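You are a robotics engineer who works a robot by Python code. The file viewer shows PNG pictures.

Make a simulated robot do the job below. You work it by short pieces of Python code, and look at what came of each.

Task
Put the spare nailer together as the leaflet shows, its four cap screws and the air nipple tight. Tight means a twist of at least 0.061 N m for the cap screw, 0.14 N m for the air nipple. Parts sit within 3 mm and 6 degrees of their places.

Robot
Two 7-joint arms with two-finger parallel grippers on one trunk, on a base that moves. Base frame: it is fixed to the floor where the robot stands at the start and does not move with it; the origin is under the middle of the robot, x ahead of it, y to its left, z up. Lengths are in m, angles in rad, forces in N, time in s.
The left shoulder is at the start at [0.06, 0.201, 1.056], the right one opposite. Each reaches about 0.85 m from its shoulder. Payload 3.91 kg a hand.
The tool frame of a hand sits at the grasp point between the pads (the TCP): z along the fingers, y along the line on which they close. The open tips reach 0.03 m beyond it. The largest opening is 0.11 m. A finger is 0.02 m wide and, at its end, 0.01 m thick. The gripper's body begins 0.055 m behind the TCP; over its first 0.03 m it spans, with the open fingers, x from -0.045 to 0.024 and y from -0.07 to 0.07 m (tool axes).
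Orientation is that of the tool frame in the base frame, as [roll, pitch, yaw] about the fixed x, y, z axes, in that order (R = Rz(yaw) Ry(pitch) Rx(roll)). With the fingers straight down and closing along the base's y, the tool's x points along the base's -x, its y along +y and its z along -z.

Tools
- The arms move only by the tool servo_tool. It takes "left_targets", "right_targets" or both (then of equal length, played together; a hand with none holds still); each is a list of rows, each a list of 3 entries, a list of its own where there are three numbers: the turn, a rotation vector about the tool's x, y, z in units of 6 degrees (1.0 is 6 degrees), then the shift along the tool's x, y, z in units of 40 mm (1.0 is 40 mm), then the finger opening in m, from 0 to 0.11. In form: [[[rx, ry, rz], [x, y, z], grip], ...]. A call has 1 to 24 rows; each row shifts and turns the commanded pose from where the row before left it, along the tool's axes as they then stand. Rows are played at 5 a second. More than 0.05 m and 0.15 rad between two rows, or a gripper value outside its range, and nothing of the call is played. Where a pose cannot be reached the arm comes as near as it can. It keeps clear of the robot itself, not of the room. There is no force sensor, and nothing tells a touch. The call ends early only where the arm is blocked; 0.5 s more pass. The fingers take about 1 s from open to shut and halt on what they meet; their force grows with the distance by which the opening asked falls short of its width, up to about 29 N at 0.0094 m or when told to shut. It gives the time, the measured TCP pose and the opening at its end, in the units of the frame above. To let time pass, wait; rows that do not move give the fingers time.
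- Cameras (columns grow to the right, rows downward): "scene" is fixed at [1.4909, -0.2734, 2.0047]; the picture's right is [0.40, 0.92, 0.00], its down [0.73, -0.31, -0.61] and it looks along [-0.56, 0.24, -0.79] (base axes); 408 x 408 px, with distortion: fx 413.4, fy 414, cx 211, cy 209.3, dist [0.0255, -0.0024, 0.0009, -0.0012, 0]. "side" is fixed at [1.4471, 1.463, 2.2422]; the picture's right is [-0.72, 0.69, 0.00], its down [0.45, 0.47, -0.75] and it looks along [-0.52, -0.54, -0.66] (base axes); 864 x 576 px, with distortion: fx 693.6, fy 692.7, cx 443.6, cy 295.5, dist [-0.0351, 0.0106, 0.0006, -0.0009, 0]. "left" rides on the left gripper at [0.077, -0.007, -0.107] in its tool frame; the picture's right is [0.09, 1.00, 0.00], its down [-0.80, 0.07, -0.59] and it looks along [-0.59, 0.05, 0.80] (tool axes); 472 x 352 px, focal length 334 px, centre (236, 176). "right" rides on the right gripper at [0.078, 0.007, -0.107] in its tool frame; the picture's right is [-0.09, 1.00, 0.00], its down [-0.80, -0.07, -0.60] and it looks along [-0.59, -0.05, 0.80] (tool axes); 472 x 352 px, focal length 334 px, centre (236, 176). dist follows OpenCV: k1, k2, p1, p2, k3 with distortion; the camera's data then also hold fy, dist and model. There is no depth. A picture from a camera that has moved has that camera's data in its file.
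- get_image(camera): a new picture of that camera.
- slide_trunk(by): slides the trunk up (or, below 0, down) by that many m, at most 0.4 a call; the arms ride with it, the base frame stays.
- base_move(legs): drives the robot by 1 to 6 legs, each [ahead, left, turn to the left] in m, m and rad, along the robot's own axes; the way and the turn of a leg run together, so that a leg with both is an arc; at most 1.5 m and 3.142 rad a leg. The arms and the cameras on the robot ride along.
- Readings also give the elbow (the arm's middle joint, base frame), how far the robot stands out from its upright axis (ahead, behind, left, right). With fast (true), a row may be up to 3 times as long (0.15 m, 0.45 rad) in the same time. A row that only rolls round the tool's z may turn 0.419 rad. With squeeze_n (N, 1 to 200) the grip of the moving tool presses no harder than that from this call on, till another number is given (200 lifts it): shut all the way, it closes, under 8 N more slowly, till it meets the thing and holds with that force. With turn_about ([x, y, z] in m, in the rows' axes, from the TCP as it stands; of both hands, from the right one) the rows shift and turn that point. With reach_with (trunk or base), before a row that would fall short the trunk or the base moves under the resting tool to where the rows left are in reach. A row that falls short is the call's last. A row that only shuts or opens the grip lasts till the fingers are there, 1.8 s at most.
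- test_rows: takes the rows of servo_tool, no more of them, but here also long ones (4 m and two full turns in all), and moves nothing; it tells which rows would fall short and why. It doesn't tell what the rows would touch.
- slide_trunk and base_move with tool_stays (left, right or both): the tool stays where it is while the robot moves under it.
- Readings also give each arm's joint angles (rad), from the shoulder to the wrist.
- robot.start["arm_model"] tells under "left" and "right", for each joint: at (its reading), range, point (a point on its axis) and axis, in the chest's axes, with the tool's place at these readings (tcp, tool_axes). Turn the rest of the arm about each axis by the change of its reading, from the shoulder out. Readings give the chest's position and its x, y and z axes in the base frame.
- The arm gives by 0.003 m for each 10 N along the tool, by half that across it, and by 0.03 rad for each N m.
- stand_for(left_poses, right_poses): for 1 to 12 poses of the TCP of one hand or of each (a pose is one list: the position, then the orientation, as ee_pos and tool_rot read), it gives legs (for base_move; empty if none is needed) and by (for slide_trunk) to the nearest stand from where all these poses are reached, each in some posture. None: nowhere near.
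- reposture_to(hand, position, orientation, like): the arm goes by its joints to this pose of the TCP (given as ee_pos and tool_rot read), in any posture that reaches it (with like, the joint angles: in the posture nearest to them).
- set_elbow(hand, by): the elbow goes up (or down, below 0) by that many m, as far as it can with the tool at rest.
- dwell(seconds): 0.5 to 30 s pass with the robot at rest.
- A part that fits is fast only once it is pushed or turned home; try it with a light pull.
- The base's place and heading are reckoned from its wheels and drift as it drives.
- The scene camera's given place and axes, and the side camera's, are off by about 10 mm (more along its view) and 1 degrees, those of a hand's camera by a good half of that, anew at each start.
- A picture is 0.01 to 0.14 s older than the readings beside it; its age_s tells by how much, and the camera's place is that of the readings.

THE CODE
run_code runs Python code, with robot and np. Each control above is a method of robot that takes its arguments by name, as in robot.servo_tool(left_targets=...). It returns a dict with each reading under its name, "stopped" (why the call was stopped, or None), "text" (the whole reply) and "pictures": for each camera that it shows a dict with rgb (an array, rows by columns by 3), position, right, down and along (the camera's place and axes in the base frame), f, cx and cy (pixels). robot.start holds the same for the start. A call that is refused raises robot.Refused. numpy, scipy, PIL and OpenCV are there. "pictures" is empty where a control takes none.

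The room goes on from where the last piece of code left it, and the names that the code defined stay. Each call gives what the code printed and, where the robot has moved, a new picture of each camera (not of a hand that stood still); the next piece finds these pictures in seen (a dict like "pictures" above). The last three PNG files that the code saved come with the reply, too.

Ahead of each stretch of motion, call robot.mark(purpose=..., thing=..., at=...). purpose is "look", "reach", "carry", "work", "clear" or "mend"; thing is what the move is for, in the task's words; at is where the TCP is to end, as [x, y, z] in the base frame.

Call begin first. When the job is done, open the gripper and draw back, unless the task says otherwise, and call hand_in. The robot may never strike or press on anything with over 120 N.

Request:
begin()

```text
The code runs in /workdir/runs/start0.
clock: 0.0
left_ee_pos: [0.3715, 0.068, 1.192]
left_tool_rot: [-3.141, -0.002, 3.141]
left_finger_gap: 0.1098
left_joint angles: [-0.73, 0.257, -0.084, 1.482, -0.257, 1.616, 0.661]
left_elbow: [0.1242, 0.2614, 1.3837]
right_ee_pos: [0.3587, -0.266, 1.2108]
right_tool_rot: [-3.141, 0.001, 3.14]
right_finger_gap: 0.1101
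right_joint angles: [0.161, -0.026, 0.361, 1.522, -0.339, 1.707, 0.166]
right_elbow: [0.0512, -0.316, 1.3751]
trunk travel left (down, up): [-0.5, 0.09]
robot x, y, heading: [-0.0018, 0.0027, 0.001]
stands out: [0.424, 0.287, 0.334, 0.383]
chest position: [0.0004, -0.0006, 1.0558]
chest axes: [[1.0, 0.0, -0.0012], [0.0, 1.0, 0.0004], [0.0012, -0.0004, 1.0]]
at 0 s; pictures: scene, right, left, side
```

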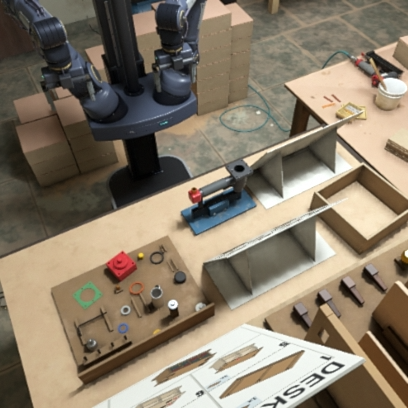

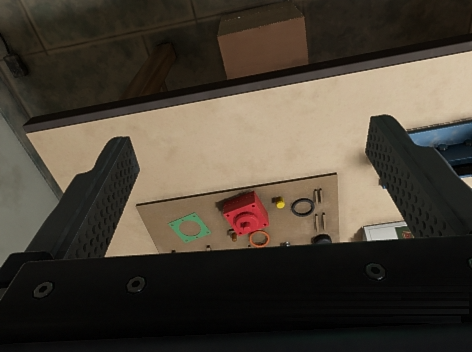

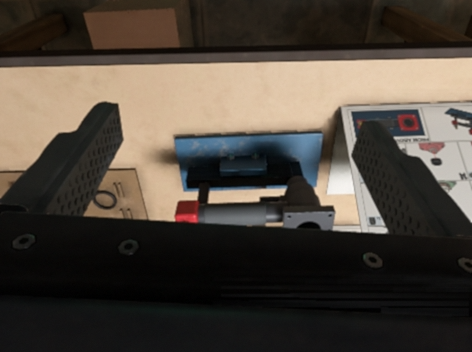

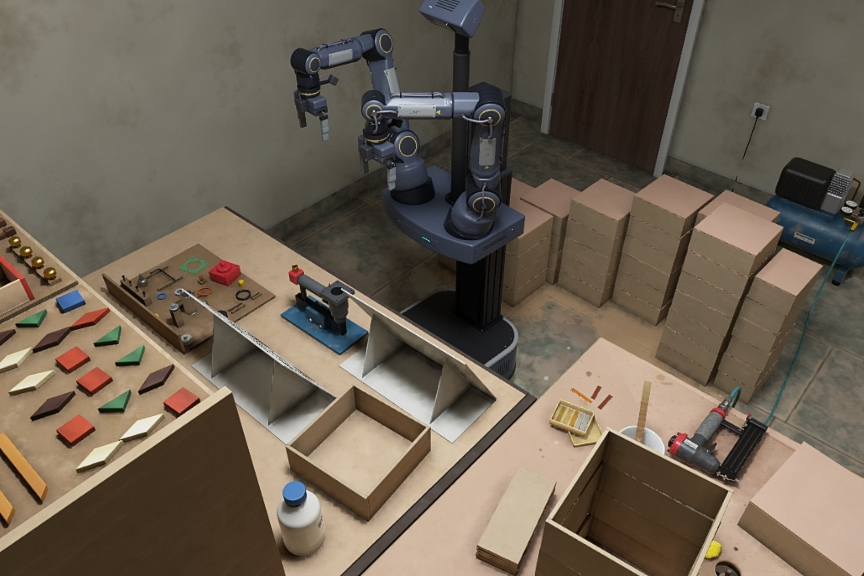

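```python
import numpy as np, cv2, json
from PIL import Image
S=robot.start
print(S.keys())
for k,v in S.items():
    if k not in('pictures',): print(k, v if k!='text' else '')
for c,p in S['pictures'].items():
    print(c,{k:(v if k!='rgb' else v.shape) for k,v in p.items()})
def crop(p,x0,y0,x1,y1,s,name):
    im=p['rgb'] if isinstance(p,dict) else p
    c=cv2.resize(np.ascontiguousarray(im[y0:y1,x0:x1]),None,fx=s,fy=s,interpolation=cv2.INTER_CUBIC)
    Image.fromarray(c).save(name)
P=S['pictures']
crop(P['scene'],40,220,230,400,6,'a.png')
crop(P['side'],90,220,400,400,4,'b.png')
crop(P['right'],120,160,380,260,5,'c.png')
```

```text
dict_keys(['stopped', 'text', 'clock', 'left_ee_pos', 'left_tool_rot', 'left_finger_gap', 'left_joint angles', 'left_elbow', 'right_ee_pos', 'right_tool_rot', 'right_finger_gap', 'right_joint angles', 'right_elbow', 'trunk travel left (down, up)', 'robot x, y, heading', 'stands out', 'chest position', 'chest axes', 'pictures', 'arm_model'])
stopped None
text 
clock 0.0
left_ee_pos [0.3715, 0.068, 1.192]
left_tool_rot [-3.141, -0.002, 3.141]
left_finger_gap 0.1098
left_joint angles [-0.73, 0.257, -0.084, 1.482, -0.257, 1.616, 0.661]
left_elbow [0.1242, 0.2614, 1.3837]
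right_ee_pos [0.3587, -0.266, 1.2108]
right_tool_rot [-3.141, 0.001, 3.14]
right_finger_gap 0.1101
right_joint angles [0.161, -0.026, 0.361, 1.522, -0.339, 1.707, 0.166]
right_elbow [0.0512, -0.316, 1.3751]
trunk travel left (down, up) [-0.5, 0.09]
robot x, y, heading [-0.0018, 0.0027, 0.001]
stands out [0.424, 0.287, 0.334, 0.383]
chest position [0.0004, -0.0006, 1.0558]
chest axes [[1.0, 0.0, -0.0012], [0.0, 1.0, 0.0004], [0.0012, -0.0004, 1.0]]
arm_model {'left': {'at': [-0.72972, 0.25744, -0.08412, 1.48231, -0.25621, 1.61687, 0.66183], 'range': [[-2.25147, 2.25147], [-1.46608, 2.05949], [-2.56563, 2.56563], [0.03491, 2.6529], [-2.86234, 2.86234], [-2.00713, 2.00713], [-3.00197, 3.00197]], 'point': [[0.0589, 0.1466, -0.151], [0.0588, 0.2019, 0.0002], [0.0779, 0.2194, 0.0982], [0.1225, 0.2602, 0.327], [0.2012, 0.1989, 0.3317], [0.3684, 0.0686, 0.3417], [0.3684, 0.0686, 0.2717]], 'axis': [[-0.0011, 0.3433, 0.9392], [0.667, 0.7, -0.2551], [-0.1886, -0.1726, -0.9668], [0.604, 0.7558, -0.2528], [-0.788, 0.6139, -0.0472], [0.6146, 0.7889, 0.0004], [-0.0011, 0.0004, 1.0]], 'slides': [False, False, False, False, False, False, False], 'tcp': [0.3686, 0.0686, 0.1367], 'tool_axes': [[-1.0, 0.0, -0.0011], [0.0, 1.0, -0.0004], [0.0011, -0.0004, -1.0]]}, 'right': {'at': [0.16005, -0.02566, 0.36076, 1.52175, -0.33807, 1.70623, 0.1665], 'range': [[-2.25147, 2.25147], [-1.46608, 2.05949], [-2.56563, 2.56563], [0.03491, 2.6529], [-2.86234, 2.86234], [-2.00713, 2.00713], [-3.00197, 3.00197]], 'point': [[0.0589, -0.1458, -0.1508], [0.0588, -0.201, 0.0004], [0.0561, -0.2353, 0.0958], [0.0499, -0.3154, 0.3183], [0.1474, -0.2992, 0.3321], [0.3547, -0.2648, 0.3613], [0.3549, -0.2648, 0.2913]], 'axis': [[0.0011, 0.3425, -0.9395], [0.159, 0.9275, 0.3383], [-0.0264, -0.3386, 0.9406], [-0.1996,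 0.9237, 0.3269], [0.9771, 0.1623, 0.1379], [-0.1636, 0.9865, -0.0017], [0.0031, -0.0012, -1.0]], 'slides': [False, False, False, False, False, False, False], 'tcp': [0.3553, -0.265, 0.1563], 'tool_axes': [[-1.0, 0.0021, -0.0031], [0.0021, 1.0, -0.0012], [0.0031, -0.0012, -1.0]]}}
scene {'position': array([ 1.4909, -0.2734,  2.0047]), 'right': array([0.3955, 0.9185, 0.    ]), 'down': array([ 0.7282, -0.3135, -0.6095]), 'along': array([-0.5598,  0.241 , -0.7928]), 'f': 413.4, 'cx': 211.0, 'cy': 209.3, 'fy': 414.0, 'dist': array([ 0.0255, -0.0024,  0.0009, -0.0012,  0.    ]), 'model': 'radial', 'age_s': 0.059, 'rgb': (408, 408, 3)}
right {'position': array([ 0.2819, -0.2582,  1.3178]), 'right': array([ 8.980e-02,  9.959e-01, -5.000e-04]), 'down': array([ 0.8007, -0.0719,  0.5948]), 'along': array([ 0.5924, -0.0539, -0.8039]), 'f': 334.2, 'cx': 236.0, 'cy': 176.0, 'age_s': 0.045, 'rgb': (352, 472, 3)}
left {'position': array([0.2938, 0.0619, 1.2985]), 'right': array([-0.0876,  0.9961,  0.0015]), 'down': array([0.8016, 0.0696, 0.5938]), 'along': array([ 0.5913,  0.0532, -0.8047]), 'f': 334.2, 'cx': 236.0, 'cy': 176.0, 'age_s': 0.048, 'rgb': (352, 472, 3)}
side {'position': array([1.4471, 1.463 , 2.2422]), 'right': array([-0.7222,  0.6917,  0.    ]), 'down': array([ 0.4548,  0.4749, -0.7534]), 'along': array([-0.5211, -0.5441, -0.6576]), 'f': 693.6, 'cx': 443.6, 'cy': 295.5, 'fy': 692.7, 'dist': array([-0.0351,  0.0106,  0.0006, -0.0009,  0.    ]), 'model': 'radial', 'age_s': 0.066, 'rgb': (576, 864, 3)}
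at 0 s; pictures: a.png, b.png, c.png
```

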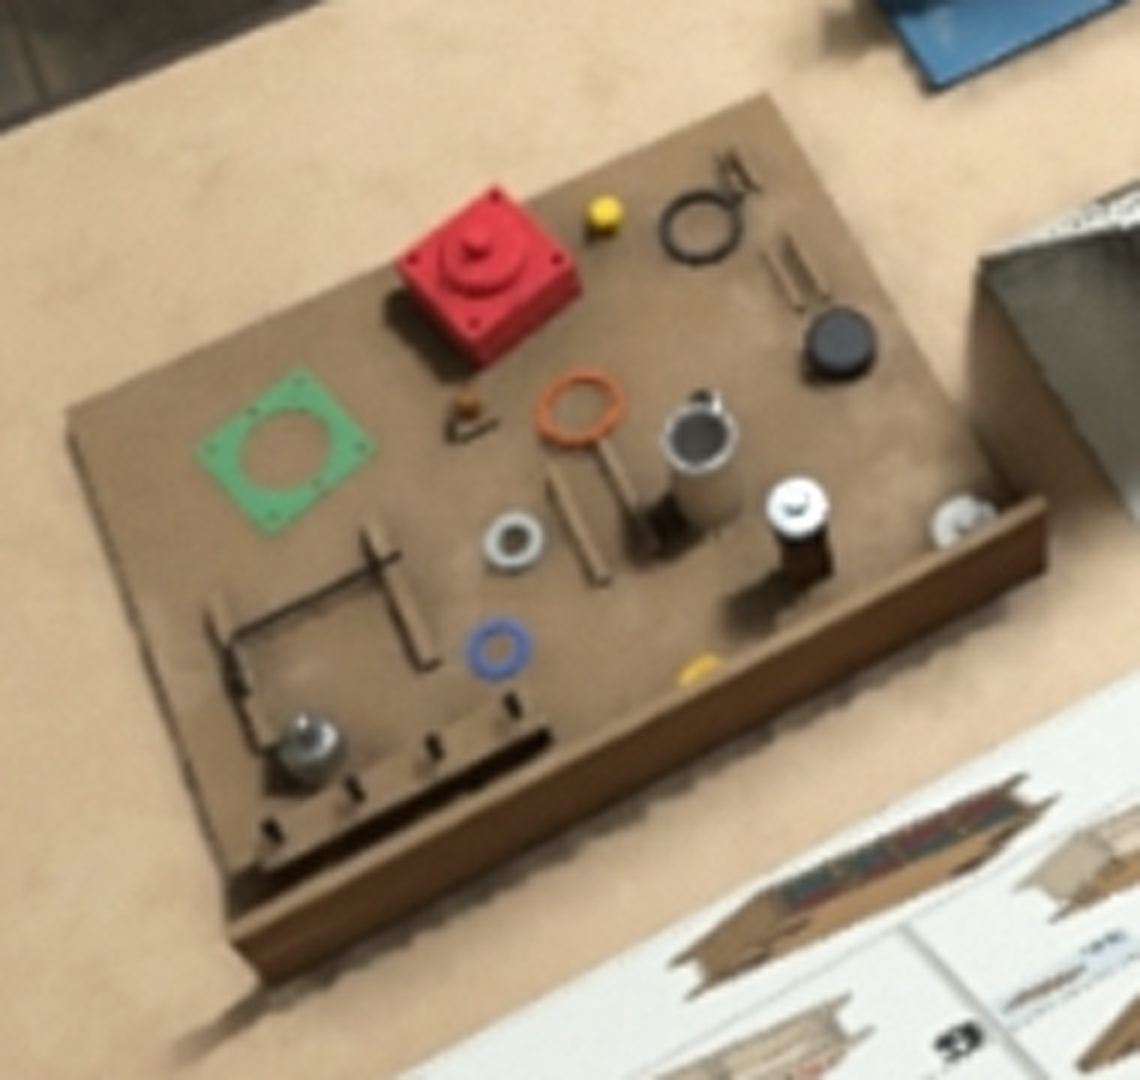

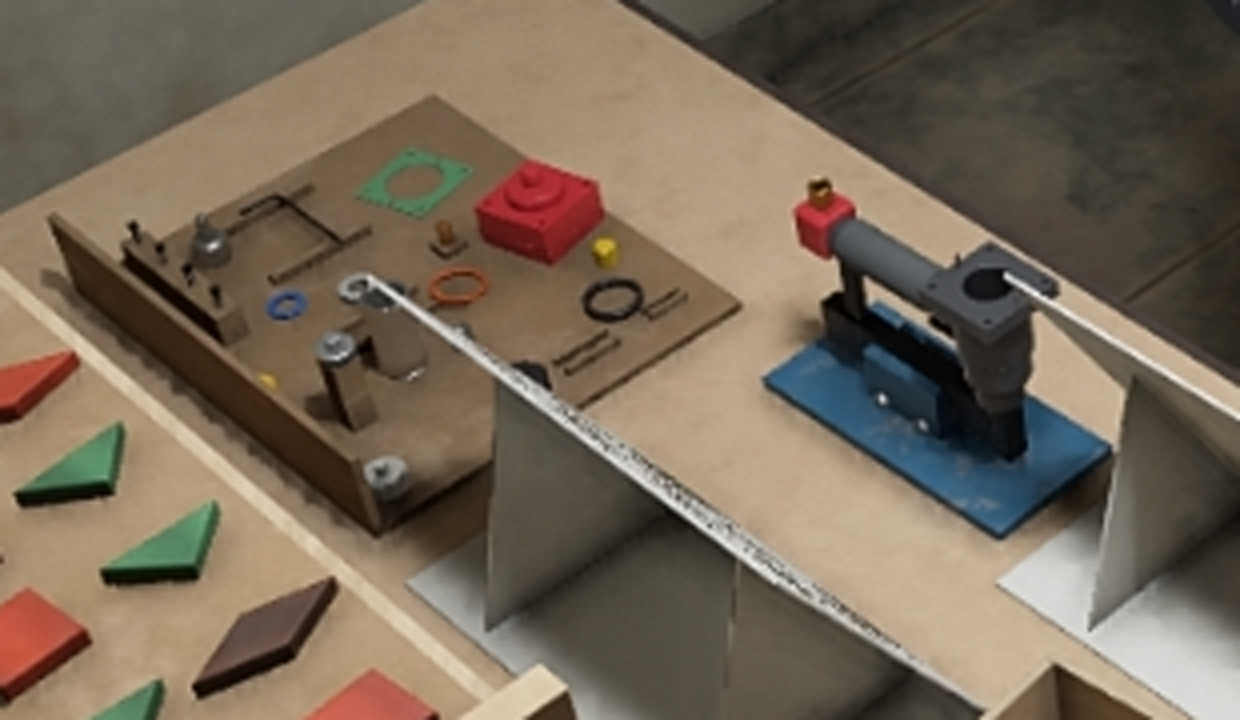

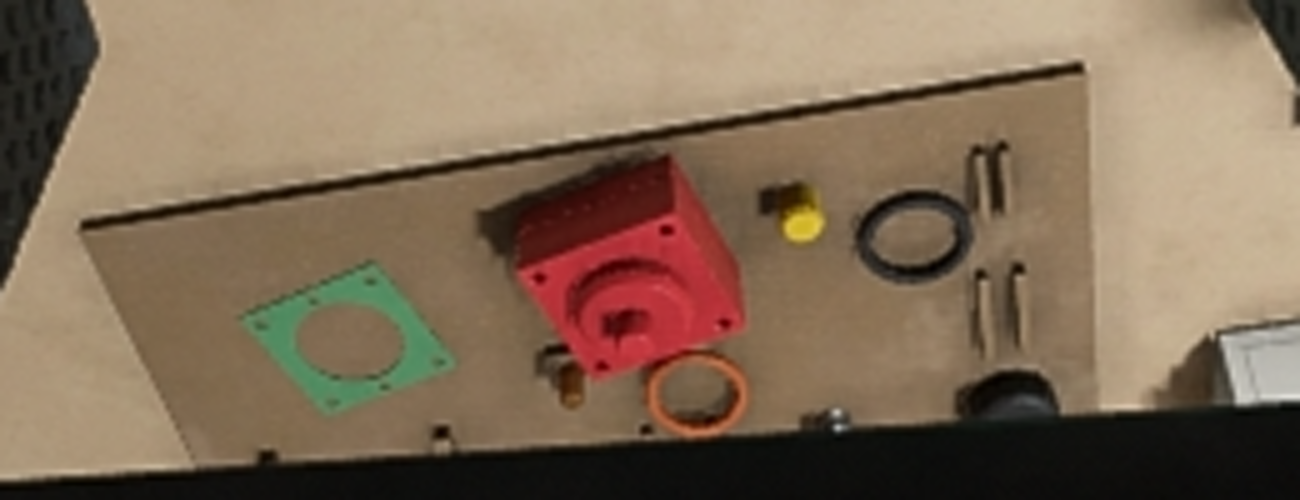

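```python
from scipy.spatial.transform import Rotation as Rot
from scipy.optimize import least_squares
def camR(p):
    R=np.array([p['right'],p['down'],p['along']],float)
    U,_,Vt=np.linalg.svd(R); return U@Vt
def proj(p,X):
    X=np.atleast_2d(np.array(X,float)); R=camR(p)
    K=np.array([[p['f'],0,p['cx']],[0,p.get('fy',p['f']),p['cy']],[0,0,1.]])
    d=np.array(p.get('dist',np.zeros(5)),float)
    Xc=(X-np.array(p['position']))@R.T
    uv,_=cv2.projectPoints(Xc.reshape(-1,1,3),np.zeros(3),np.zeros(3),K,d)
    return uv.reshape(-1,2)
def ray(p,uv):
    K=np.array([[p['f'],0,p['cx']],[0,p.get('fy',p['f']),p['cy']],[0,0,1.]])
    d=np.array(p.get('dist',np.zeros(5)),float)
    n=cv2.undistortPoints(np.array(uv,float).reshape(1,1,2),K,d).ravel()
    v=camR(p).T@np.array([n[0],n[1],1.]); return np.array(p['position'],float),v/np.linalg.norm(v)
def onz(p,uv,z):
    o,v=ray(p,uv); return o+v*(z-o[2])/v[2]
def tri(*obs):
    A=np.zeros((3,3));b=np.zeros(3)
    for p,uv in obs:
        o,v=ray(p,uv);M=np.eye(3)-np.outer(v,v);A+=M;b+=M@o
    X=np.linalg.solve(A,b)
    return X,[np.round(proj(p,X)[0]-uv,1) for p,uv in obs]
np.set_printoptions(precision=4,suppress=True,linewidth=160)
sc,sd,rr,ll=P['scene'],P['side'],P['right'],P['left']
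f=lambda x,y,x0,y0,s:(x0+(x+.5)/s-.5,y0+(y+.5)/s-.5)
A=lambda x,y:f(x,y,40,220,6);B=lambda x,y:f(x,y,90,220,4);C=lambda x,y:f(x,y,120,160,5)
print('tray c1',tri((sc,A(70,410)),(sd,B(435,97)),(rr,C(82,228))))
print('tray c2',tri((sc,A(766,95)),(sd,B(741,304)),(rr,C(1084,70))))
print('gasket',tri((sc,A(286,450)),(sd,B(415,181)),(rr,C(349,341))))
print('yellow',tri((sc,A(604,213)),(sd,B(604,245)),(rr,C(802,224))))
print('blackring',tri((sc,A(701,226)),(sd,B(613,298)),(rr,C(915,237))))
print('orange',tri((sc,A(580,409)),(sd,B(459,285)),(rr,C(697,395))))
crop(sc,170,100,408,320,5,'a.png')
crop(sd,160,260,520,470,4,'b.png')
Image.fromarray(cv2.resize(ll['rgb'][::-1,::-1],None,fx=3,fy=3,interpolation=cv2.INTER_CUBIC)).save('c.png')
```

```text
tray c1 (array([ 0.7275, -0.5061,  0.7994]), [array([-1.9,  0.5]), array([2.2, 1.1]), array([0.5, 2.7])])
tray c2 (array([ 0.6844, -0.0978,  0.7959]), [array([-1.2,  0.8]), array([2.1, 0.4]), array([0.6, 2.6])])
gasket (array([ 0.7993, -0.4061,  0.8034]), [array([-1.9,  0.7]), array([2.4, 1.2]), array([0.4, 2.8])])
yellow (array([ 0.736 , -0.2101,  0.8171]), [array([-1.4,  0.6]), array([2.1, 0.9]), array([0.5, 2.7])])
blackring (array([ 0.7587, -0.1625,  0.8049]), [array([-1.4,  0.9]), array([2.3, 0.7]), array([0.5, 2.8])])
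orange (array([ 0.8413, -0.257 ,  0.808 ]), [array([-1.4,  0.8]), array([2.2, 0.9]), array([0.3, 2.6])])
at 0 s; pictures: a.png, b.png, c.png
```

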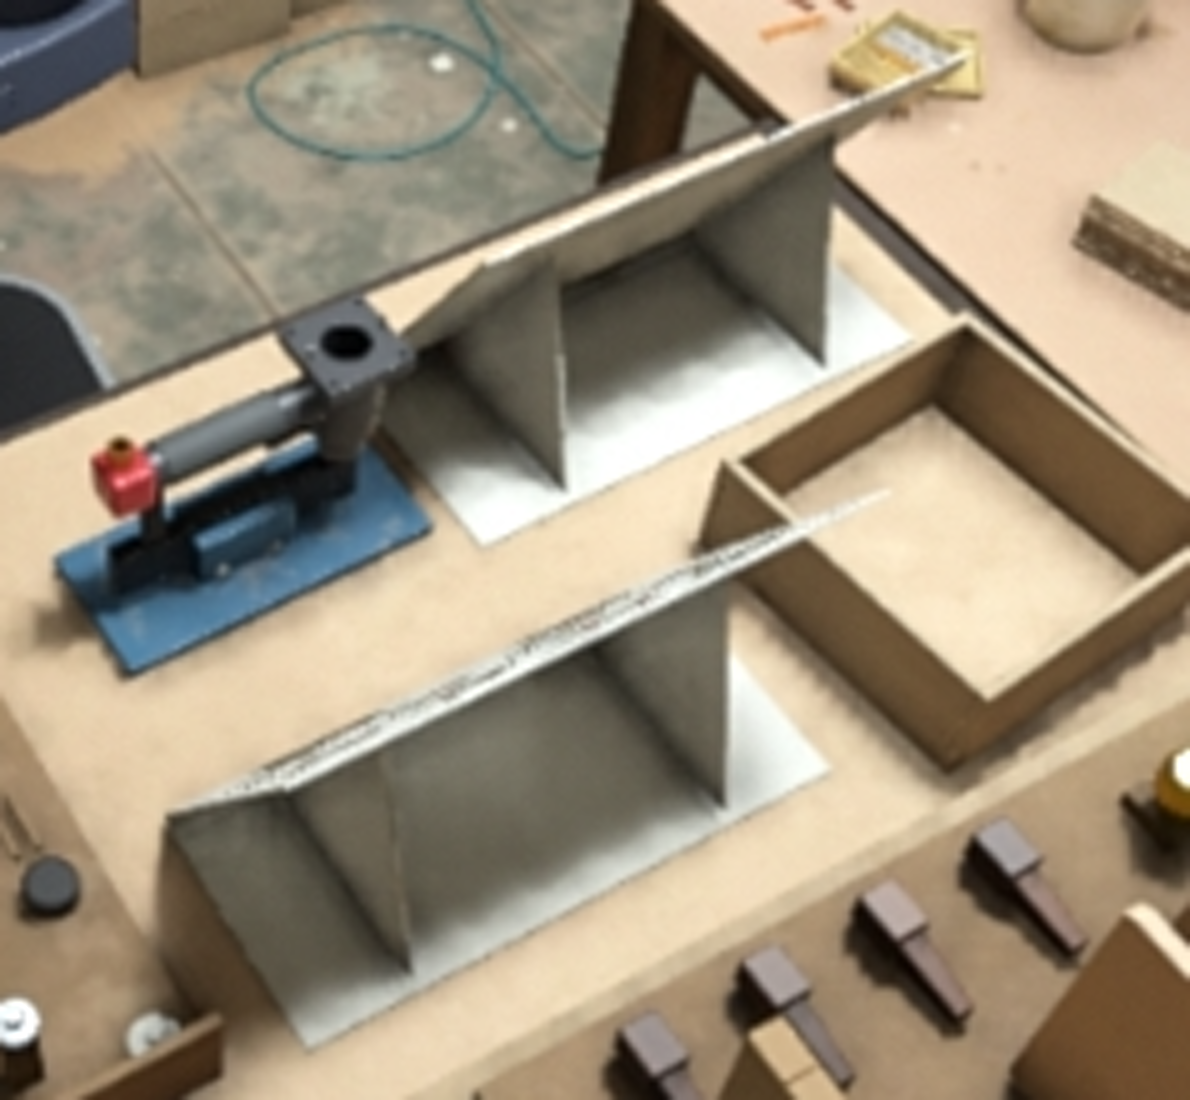

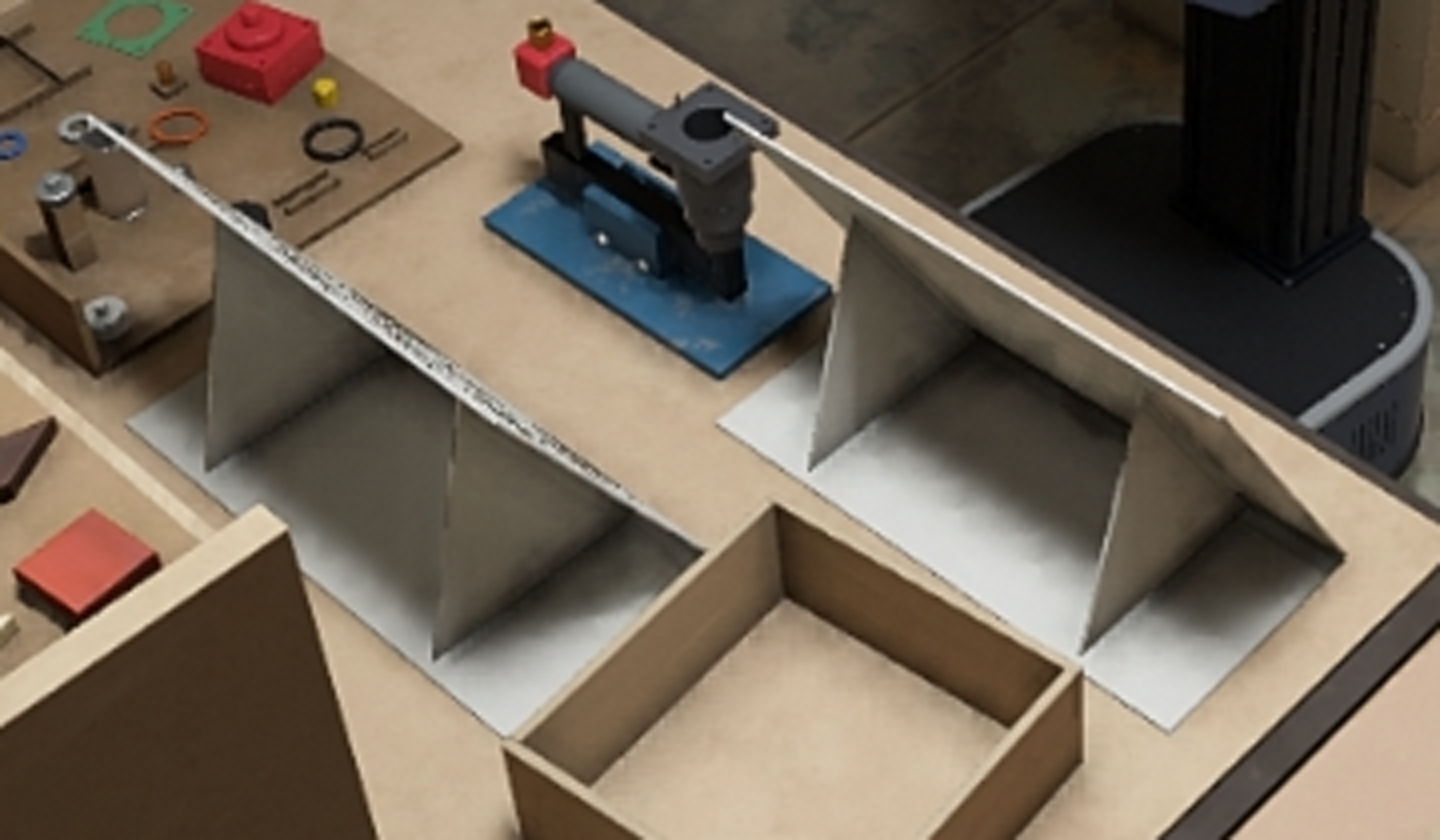

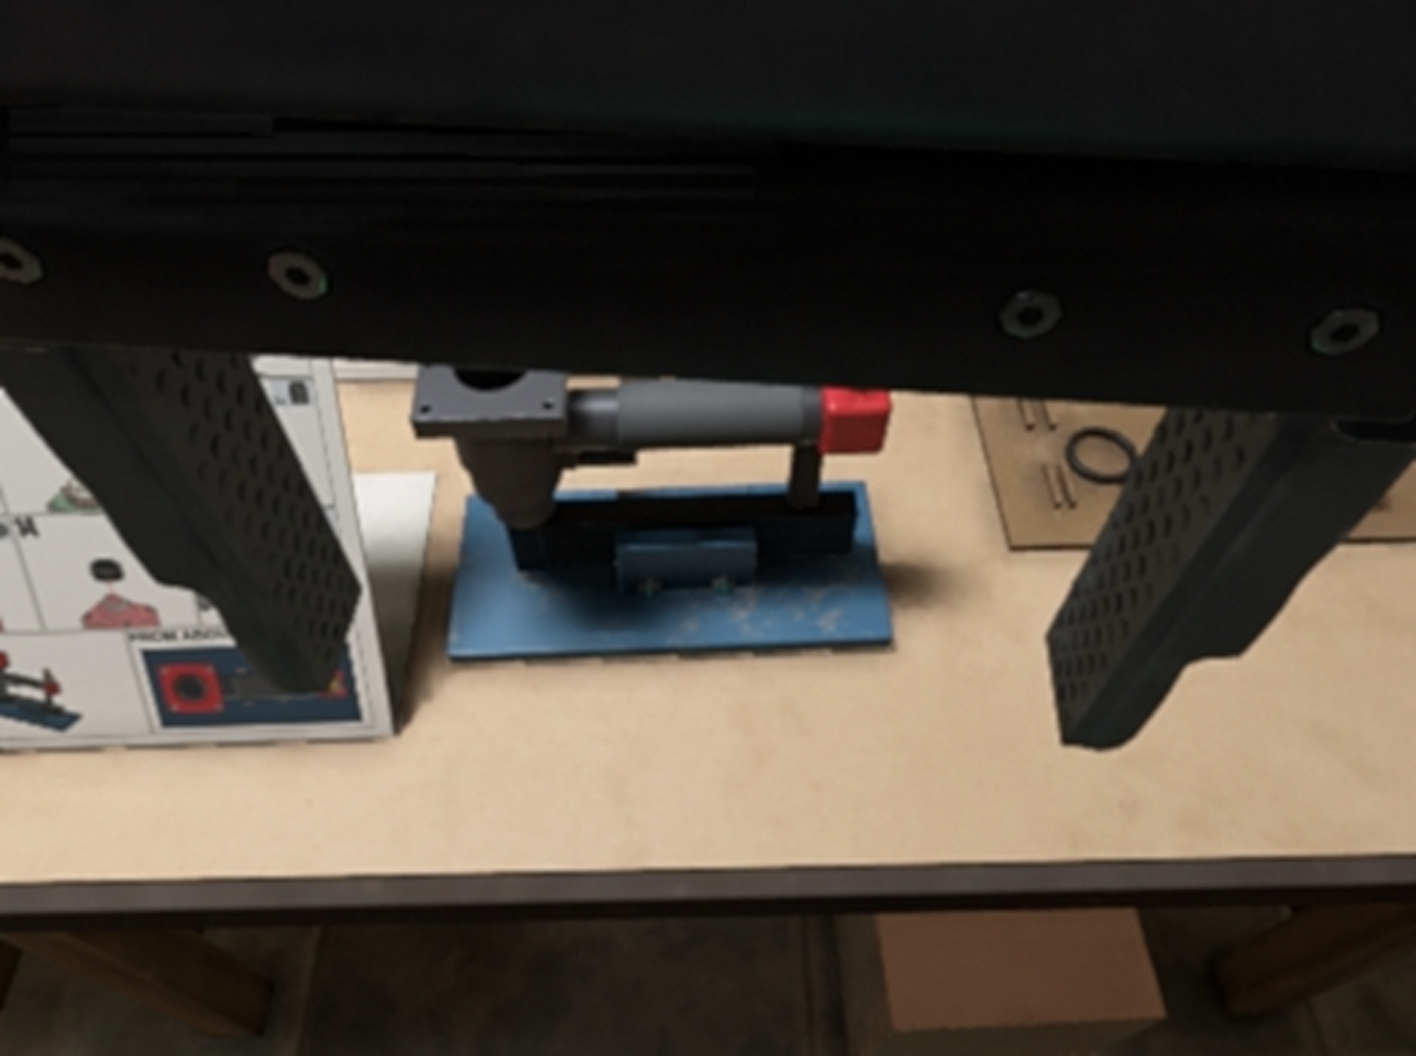

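```python
A=lambda x,y:f(x,y,170,100,5);B=lambda x,y:f(x,y,160,260,4)
L=lambda x,y:(471-((x+.5)/3-.5),351-((y+.5)/3-.5))
print('near top R',tri((sc,A(487,263)),(sd,B(727,115))))
print('near top L',tri((sc,A(966,57)),(sd,B(1222,416))))
print('near bot L',onz(sd,B(1345,555),0.795))
print('near bot R',onz(ll,L(397,737),0.795))
print('near base back R',tri((sc,A(484,546)),(sd,B(718,423))))
print('far top R',tri((sc,A(290,790)),(sd,B(88,120))))
print('far top L',tri((sc,A(890,492)),(sd,B(640,505))))
print('far bot R',onz(sc,A(168,820),0.795))
print('far base back R',tri((sc,A(311,1050)),(sd,B(128,425))))
print('bore',tri((sc,A(345,342)),(sd,B(707,122))))
print('port',tri((sc,A(121,445)),(sd,B(540,24))))
print('plate',tri((sc,A(131,672)),(sd,B(484,220)),(ll,L(864,484))),tri((sc,A(430,525)),(sd,B(722,374)),(ll,L(468,497))))
print('table edge',onz(ll,L(700,866),.795),onz(ll,L(100,880),.795),onz(ll,L(700,905),.795))
help(robot)
```

```text
near top R (array([0.6801, 0.2735, 1.0557]), [array([0.1, 0.3]), array([ 0.2, -0.4])])
near top L (array([0.6296, 0.6852, 1.049 ]), [array([0.4, 0.9]), array([ 0.7, -1.2])])
near bot L [0.4918 0.6707 0.795 ]
near bot R [0.5082 0.2492 0.795 ]
near base back R (array([0.7228, 0.2806, 0.7997]), [array([0.4, 0.9]), array([ 0.7, -1. ])])
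far top R (array([ 0.9899, -0.0094,  1.0598]), [array([0.2, 0.3]), array([ 0.2, -0.3])])
far top L (array([0.8962, 0.4549, 0.9828]), [array([-0.4, -0.8]), array([-0.7,  0.9])])
far bot R [ 0.8369 -0.0202  0.795 ]
far base back R (array([ 1.0296, -0.0033,  0.8038]), [array([0.5, 1. ]), array([ 0.8, -0.9])])
bore (array([0.6449, 0.1934, 0.9799]), [array([0.2, 0.5]), array([ 0.4, -0.6])])
port (array([0.6672, 0.0206, 0.9788]), [array([0.1, 0.2]), array([ 0.1, -0.2])])
plate (array([ 0.7184, -0.0053,  0.7948]), [array([-1.6,  1.1]), array([3.8, 1. ]), array([-1. ,  4.8])]) (array([0.6849, 0.2492, 0.7941]), [array([-1.2,  1.2]), array([3.8, 0.2]), array([-1.1,  4.3])])
table edge [0.4534 0.0797 0.795 ] [0.4207 0.3753 0.795 ] [0.4346 0.078  0.795 ]
Help on Robot in module __main__ object:

class Robot(builtins.object)
 |  Methods defined here:
 |
 |  __getattr__(self, name)
 |
 |  __init__(self)
 |      Initialize self.  See help(type(self)) for accurate signature.
 |
 |  ----------------------------------------------------------------------
 |  Data descriptors defined here:
 |
 |  __dict__
 |      dictionary for instance variables
 |
 |  __weakref__
 |      list of weak references to the object
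 |
 |  ----------------------------------------------------------------------
 |  Data and other attributes defined here:
 |
 |  Refused = <class '__main__.Refused'>
at 0 s; pictures: none, as the robot has not moved
```

```python
from scipy.spatial.transform import Slerp
from scipy.interpolate import CubicSpline, PchipInterpolator
import pickle, os
last=dict(S)
def RPY(r): return Rot.from_euler('xyz',r).as_matrix()
def toRPY(R): return Rot.from_matrix(R).as_euler('xyz')
def Rz(a): return Rot.from_euler('z',a).as_matrix()
def Ry(a): return Rot.from_euler('y',a).as_matrix()
def Rx(a): return Rot.from_euler('x',a).as_matrix()
RD=np.diag([-1.,1,-1]); D=np.pi/180
def down(yaw=0,pitch=0): # pitch>0: fingers lean forward
    return Rz(yaw)@Ry(-pitch)@RD
def meas(h,r=None):
    r=r or last
    return np.array(r[h+'_ee_pos'],float),RPY(r[h+'_tool_rot'])
cmd={h:list(meas(h))+[0.11] for h in('left','right')}
# kinematics
AM=S['arm_model']
def fk(h,q,full=False):
    m=AM[h];R=np.eye(3);t=np.zeros(3);pts=[];axs=[]
    for i in range(7):
        a=np.array(m['axis'][i],float);a/=np.linalg.norm(a);p=np.array(m['point'][i])
        pts.append(R@p+t);axs.append(R@a)
        Ri=Rot.from_rotvec(a*(q[i]-m['at'][i])).as_matrix()
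        t=t+R@(p-Ri@p);R=R@Ri
    T=np.array(m['tool_axes']).T
    U,_,Vt=np.linalg.svd(T);T=U@Vt
    if full: return R@np.array(m['tcp'])+t,R@T,np.array(pts),np.array(axs)
    return R@np.array(m['tcp'])+t,R@T
def chest(r=None):
    r=r or last
    return np.array(r['chest position'],float),np.array(r['chest axes'],float).T
def ik(h,p,R,q0,ch=None,it=60):
    c,Rc=ch or chest(); p=Rc.T@(np.array(p)-c);R=Rc.T@R
    q=np.array(q0,float);rg=np.array(AM[h]['range'])
    for _ in range(it):
        pp,RR,pts,axs=fk(h,q,True)
        e=np.r_[p-pp,0.3*Rot.from_matrix(R@RR.T).as_rotvec()]
        if np.linalg.norm(e)<1e-5:break
        J=np.vstack([np.cross(axs,pp-pts).T,0.3*axs.T])
        dq=J.T@np.linalg.solve(J@J.T+1e-4*np.eye(6),e)
        dq*=min(1,0.3/np.abs(dq).max())
        q=np.clip(q+dq,rg[:,0],rg[:,1])
    return q,np.linalg.norm(e)
def mkpath(p0,R0,g0,wps,v=0.04,w=0.13,ease=True,n=None):
    # wps: list of (p,R,g); smooth path, returns list of absolute (p,R,g)
    Ps=[np.array(p0,float)];Rs=[R0];Gs=[g0]
    for wp in wps:
        p,R,g=(list(wp)+[None,None])[:3]
        Ps.append(Ps[-1] if p is None else np.array(p,float));Rs.append(Rs[-1] if R is None else R);Gs.append(Gs[-1] if g is None else g)
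    seg=[max(np.linalg.norm(Ps[i+1]-Ps[i])/v,Rot.from_matrix(Rs[i].T@Rs[i+1]).magnitude()/w,1e-3) for i in range(len(Ps)-1)]
    T=np.r_[0,np.cumsum(seg)]
    fp=PchipInterpolator(T,np.array(Ps)) if len(Ps)>2 else (lambda t:Ps[0]+(Ps[1]-Ps[0])*t/T[-1])
    sl=Slerp(T,Rot.from_matrix(np.array(Rs)))
    N=n or max(1,int(np.ceil(T[-1]))+(1 if ease and T[-1]>1.5 else 0))
    while True:
        u=np.arange(1,N+1)/N
        if ease and N>=3:
            a=min(0.33,1.5/N); vm=1/(1-a)
            u=np.where(u<a,vm*u*u/(2*a),np.where(u>1-a,1-vm*(1-u)**2/(2*a),vm*(u-a/2)))
        ts=np.clip(u*T[-1],0,T[-1])
        out=[(np.array(fp(t)),sl(t).as_matrix(),float(np.interp(t,T,Gs))) for t in ts]
        pr=[(Ps[0],Rs[0],0)]+out
        if all(np.linalg.norm(pr[i+1][0]-pr[i][0])<0.0485 and Rot.from_matrix(pr[i][1].T@pr[i+1][1]).magnitude()<0.146 for i in range(N)): return out
        N+=1
def torows(p0,R0,path):
    rows=[]
    for p,R,g in path:
        rows.append([(Rot.from_matrix(R0.T@R).as_rotvec()/(6*D)).tolist(),(R0.T@(p-p0)/0.04).tolist(),float(np.clip(g,0,0.11))]);p0,R0=p,R
    return rows
LOG=[]
def status(r,hs=('left','right')):
    for h in hs:
        p,R=meas(h,r)
        print(h,'p',p,'err mm',np.round((p-cmd[h][0])*1e3,1),'rot err deg',np.round(Rot.from_matrix(R@cmd[h][1].T).as_rotvec()/D,2),'gap',r[h+'_finger_gap'],'q',r[h+'_joint angles'])
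    print('t',r['clock'],'stopped',r['stopped'])
def play(paths,quiet=False,**kw):
    global last
    n=max(len(v) for v in paths.values())
    for h in paths: paths[h]=paths[h]+[paths[h][-1]]*(n-len(paths[h]))
    k=int(np.ceil(n/24));sz=int(np.ceil(n/k))
    for i in range(0,n,sz):
        a={h+'_targets':torows(cmd[h][0],cmd[h][1],paths[h][i:i+sz]) for h in paths}
        r=robot.servo_tool(**a,**kw);last=r;LOG.append(r)
        for h in paths: cmd[h]=list(paths[h][i:i+sz][-1])
        if r['stopped']:
            print('STOPPED',r['text']);break
    if not quiet: status(r,list(paths))
    return r
def go(h,*wps,v=0.04,w=0.13,ease=True,n=None,**kw):
    return play({h:mkpath(*cmd[h],wps,v,w,ease,n)},**kw)
def test(h,*wps):
    pa=mkpath(*cmd[h],wps)
    if len(pa)>24: pa=[pa[int(i)] for i in np.linspace(0,len(pa)-1,24)]
    r=robot.test_rows(**{h+'_targets':torows(cmd[h][0],cmd[h][1],pa)});print(r['text']);return r
CAM={}
for h in('left','right'):
    p,R=meas(h);CAM[h]=(R.T@(P[h]['position']-p),camR(P[h])@R)
print(CAM)
def tcp_for_cam(h,cpos,R): return np.array(cpos)-R@CAM[h][0]
def fakecam(h,p,R):
    M=CAM[h][1]@R.T
    return dict(position=p+R@CAM[h][0],right=M[0],down=M[1],along=M[2],f=334.2,cx=236.,cy=176.)
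near=np.array([[0.6801,0.2735,1.0557],[0.6296,0.6852,1.052],[0.485,0.668,.797],[0.532,0.255,.797]])
R1=down(0.11-0.09,36*D);p1=tcp_for_cam('left',[0.29,0.44,1.12],R1)
print(p1,proj(fakecam('left',p1,R1),near))
test('left',(p1,R1,0))
print(ik('left',p1,R1,last['left_joint angles']))
```

```text
{'left': (array([ 0.0779, -0.0062, -0.1063]), array([[ 0.0882,  0.9961, -0.0019],
       [-0.8004,  0.0697, -0.5954],
       [-0.5929,  0.054 ,  0.8034]])), 'right': (array([ 0.0767,  0.0076, -0.1071]), array([[-0.0882,  0.9961,  0.    ],
       [-0.8014, -0.071 , -0.594 ],
       [-0.5916, -0.0524,  0.8045]]))}
[0.4154 0.4487 1.0798] [[ 60.6426 212.861 ]
 [435.7153 226.3002]
 [487.1006 -83.5604]
 [ 33.6376 -90.0168]]
every row is in reach
(array([-0.5897, -0.11  , -1.113 ,  1.8595, -0.0559,  0.6191, -0.6191]), np.float64(8.906625310696158e-07))
at 0 s; pictures: scene, side
```

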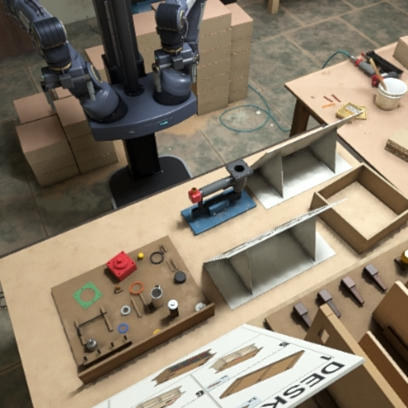

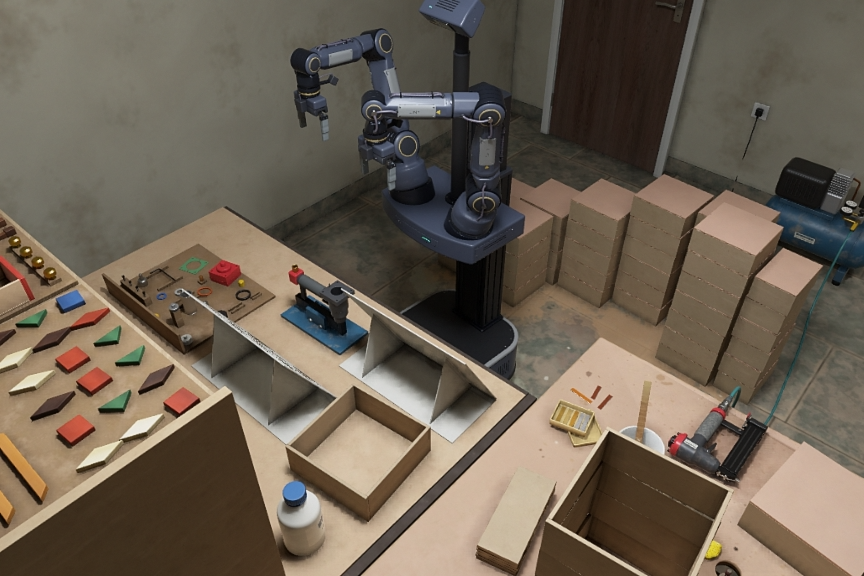

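```python
R1=down(0.03,33*D);p1=tcp_for_cam('left',[0.285,0.44,1.11],R1)
print(p1,proj(fakecam('left',p1,R1),near))
robot.mark(purpose='look',thing='leaflet',at=p1.tolist())
r=go('left',(p1,R1,0.0))
PIC={}
def keep(name,cam,n=1):
    ps=[robot.get_image(camera=cam)['pictures'][cam] for _ in range(n)]
    p=dict(ps[-1]);p['rgb']=np.clip(np.mean([q['rgb'].astype(np.float32) for q in ps],0)+.5,0,255).astype(np.uint8)
    p['reading']={k:v for k,v in last.items() if k not in('pictures','text','arm_model')};p['cam']=cam
    PIC[name]=p;return p
def show(p,name='a.png',s=3,flip=True,rows=240):
    im=p['rgb'][:rows]
    if flip: im=im[::-1,::-1]
    Image.fromarray(cv2.resize(np.ascontiguousarray(im),None,fx=s,fy=s,interpolation=cv2.INTER_LANCZOS4)).save(name)
p=keep('near1','left',4);show(p,'a.png',4)
print(last['clock'],robot.get_image(camera='left').get('clock'))
```

```text
[0.408  0.4499 1.0632] [[ 53.4089 240.4307]
 [430.0491 253.7521]
 [469.3989 -41.9805]
 [ 35.3644 -52.6594]]
left p [0.4052 0.4479 1.0647] err mm [-2.8 -2.   1.5] rot err deg [-0.03 -0.    0.07] gap 0.0003 q [-0.293, -0.063, -0.873, 1.885, 0.01, 0.625, -0.675]
t 3.5 stopped None
3.5 None
at 3 s; pictures: scene, left, side, a.png
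```

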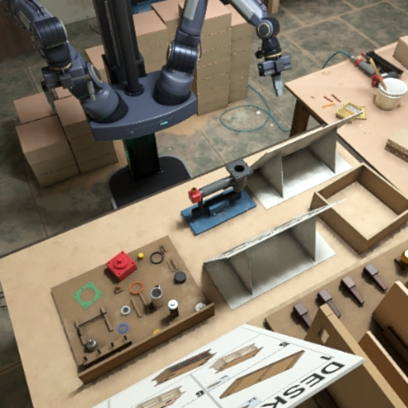

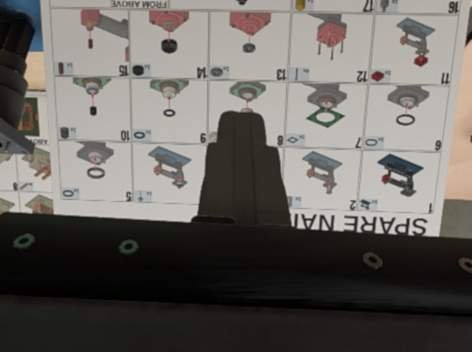

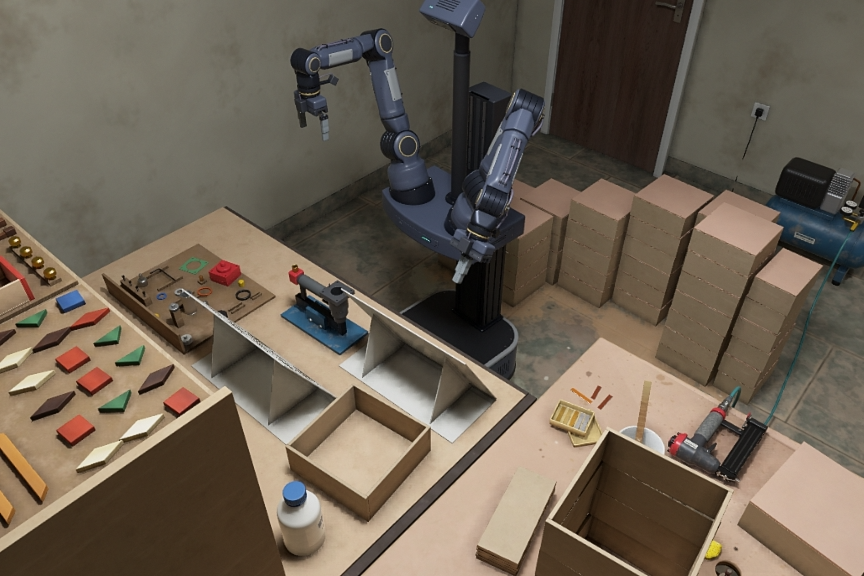

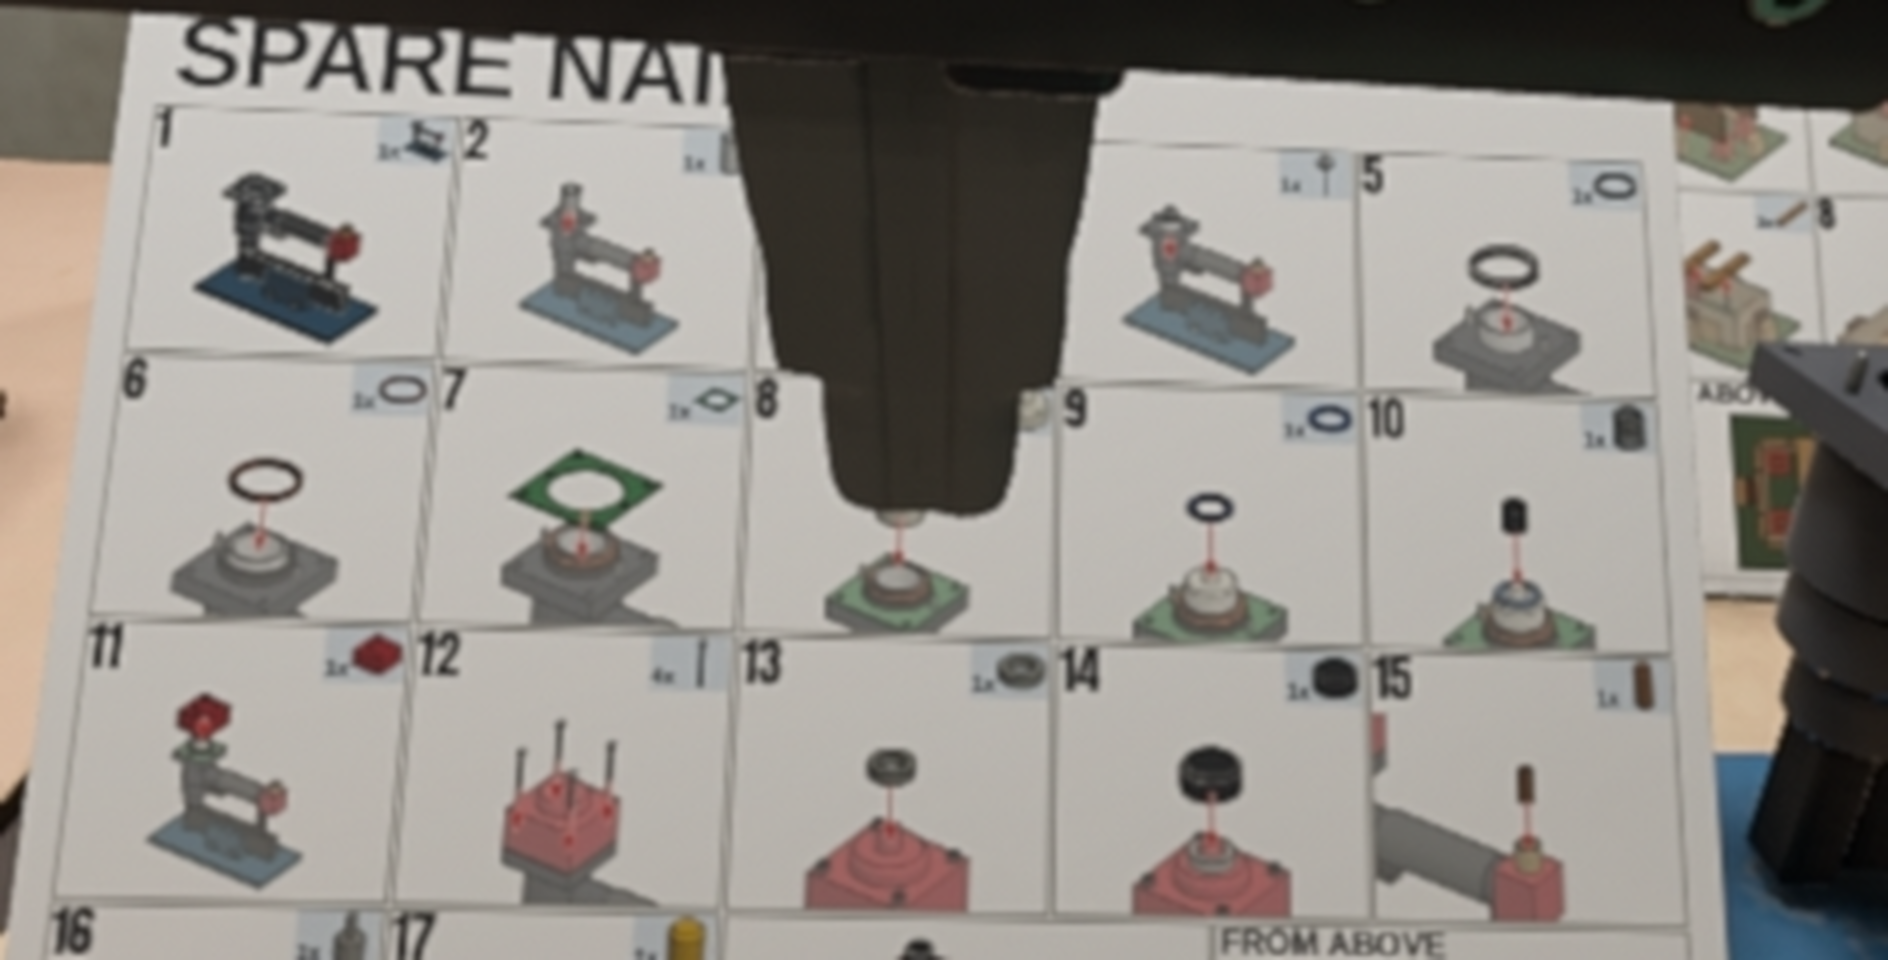

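```python
R2=down(0.03,27*D);p2=tcp_for_cam('left',[0.31,0.44,1.045],R2)
print(p2,proj(fakecam('left',p2,R2),near))
robot.mark(purpose='look',thing='leaflet',at=p2.tolist())
r=go('left',(p2,R2,0.11))
p=keep('near2','left',6);show(p,'a.png',4)
```

```text
[0.4275 0.4497 0.9856] [[ 14.7605 346.3584]
 [466.9797 361.5945]
 [490.1649  28.7163]
 [ 10.0699  17.5471]]
left p [0.4271 0.4488 0.9874] err mm [-0.4 -0.9  1.8] rot err deg [0.13 0.19 0.16] gap 0.1097 q [-0.175, 0.248, -0.915, 1.883, 0.438, 0.548, -1.03]
t 5.3 stopped None
at 5 s; pictures: scene, left, side, a.png
```

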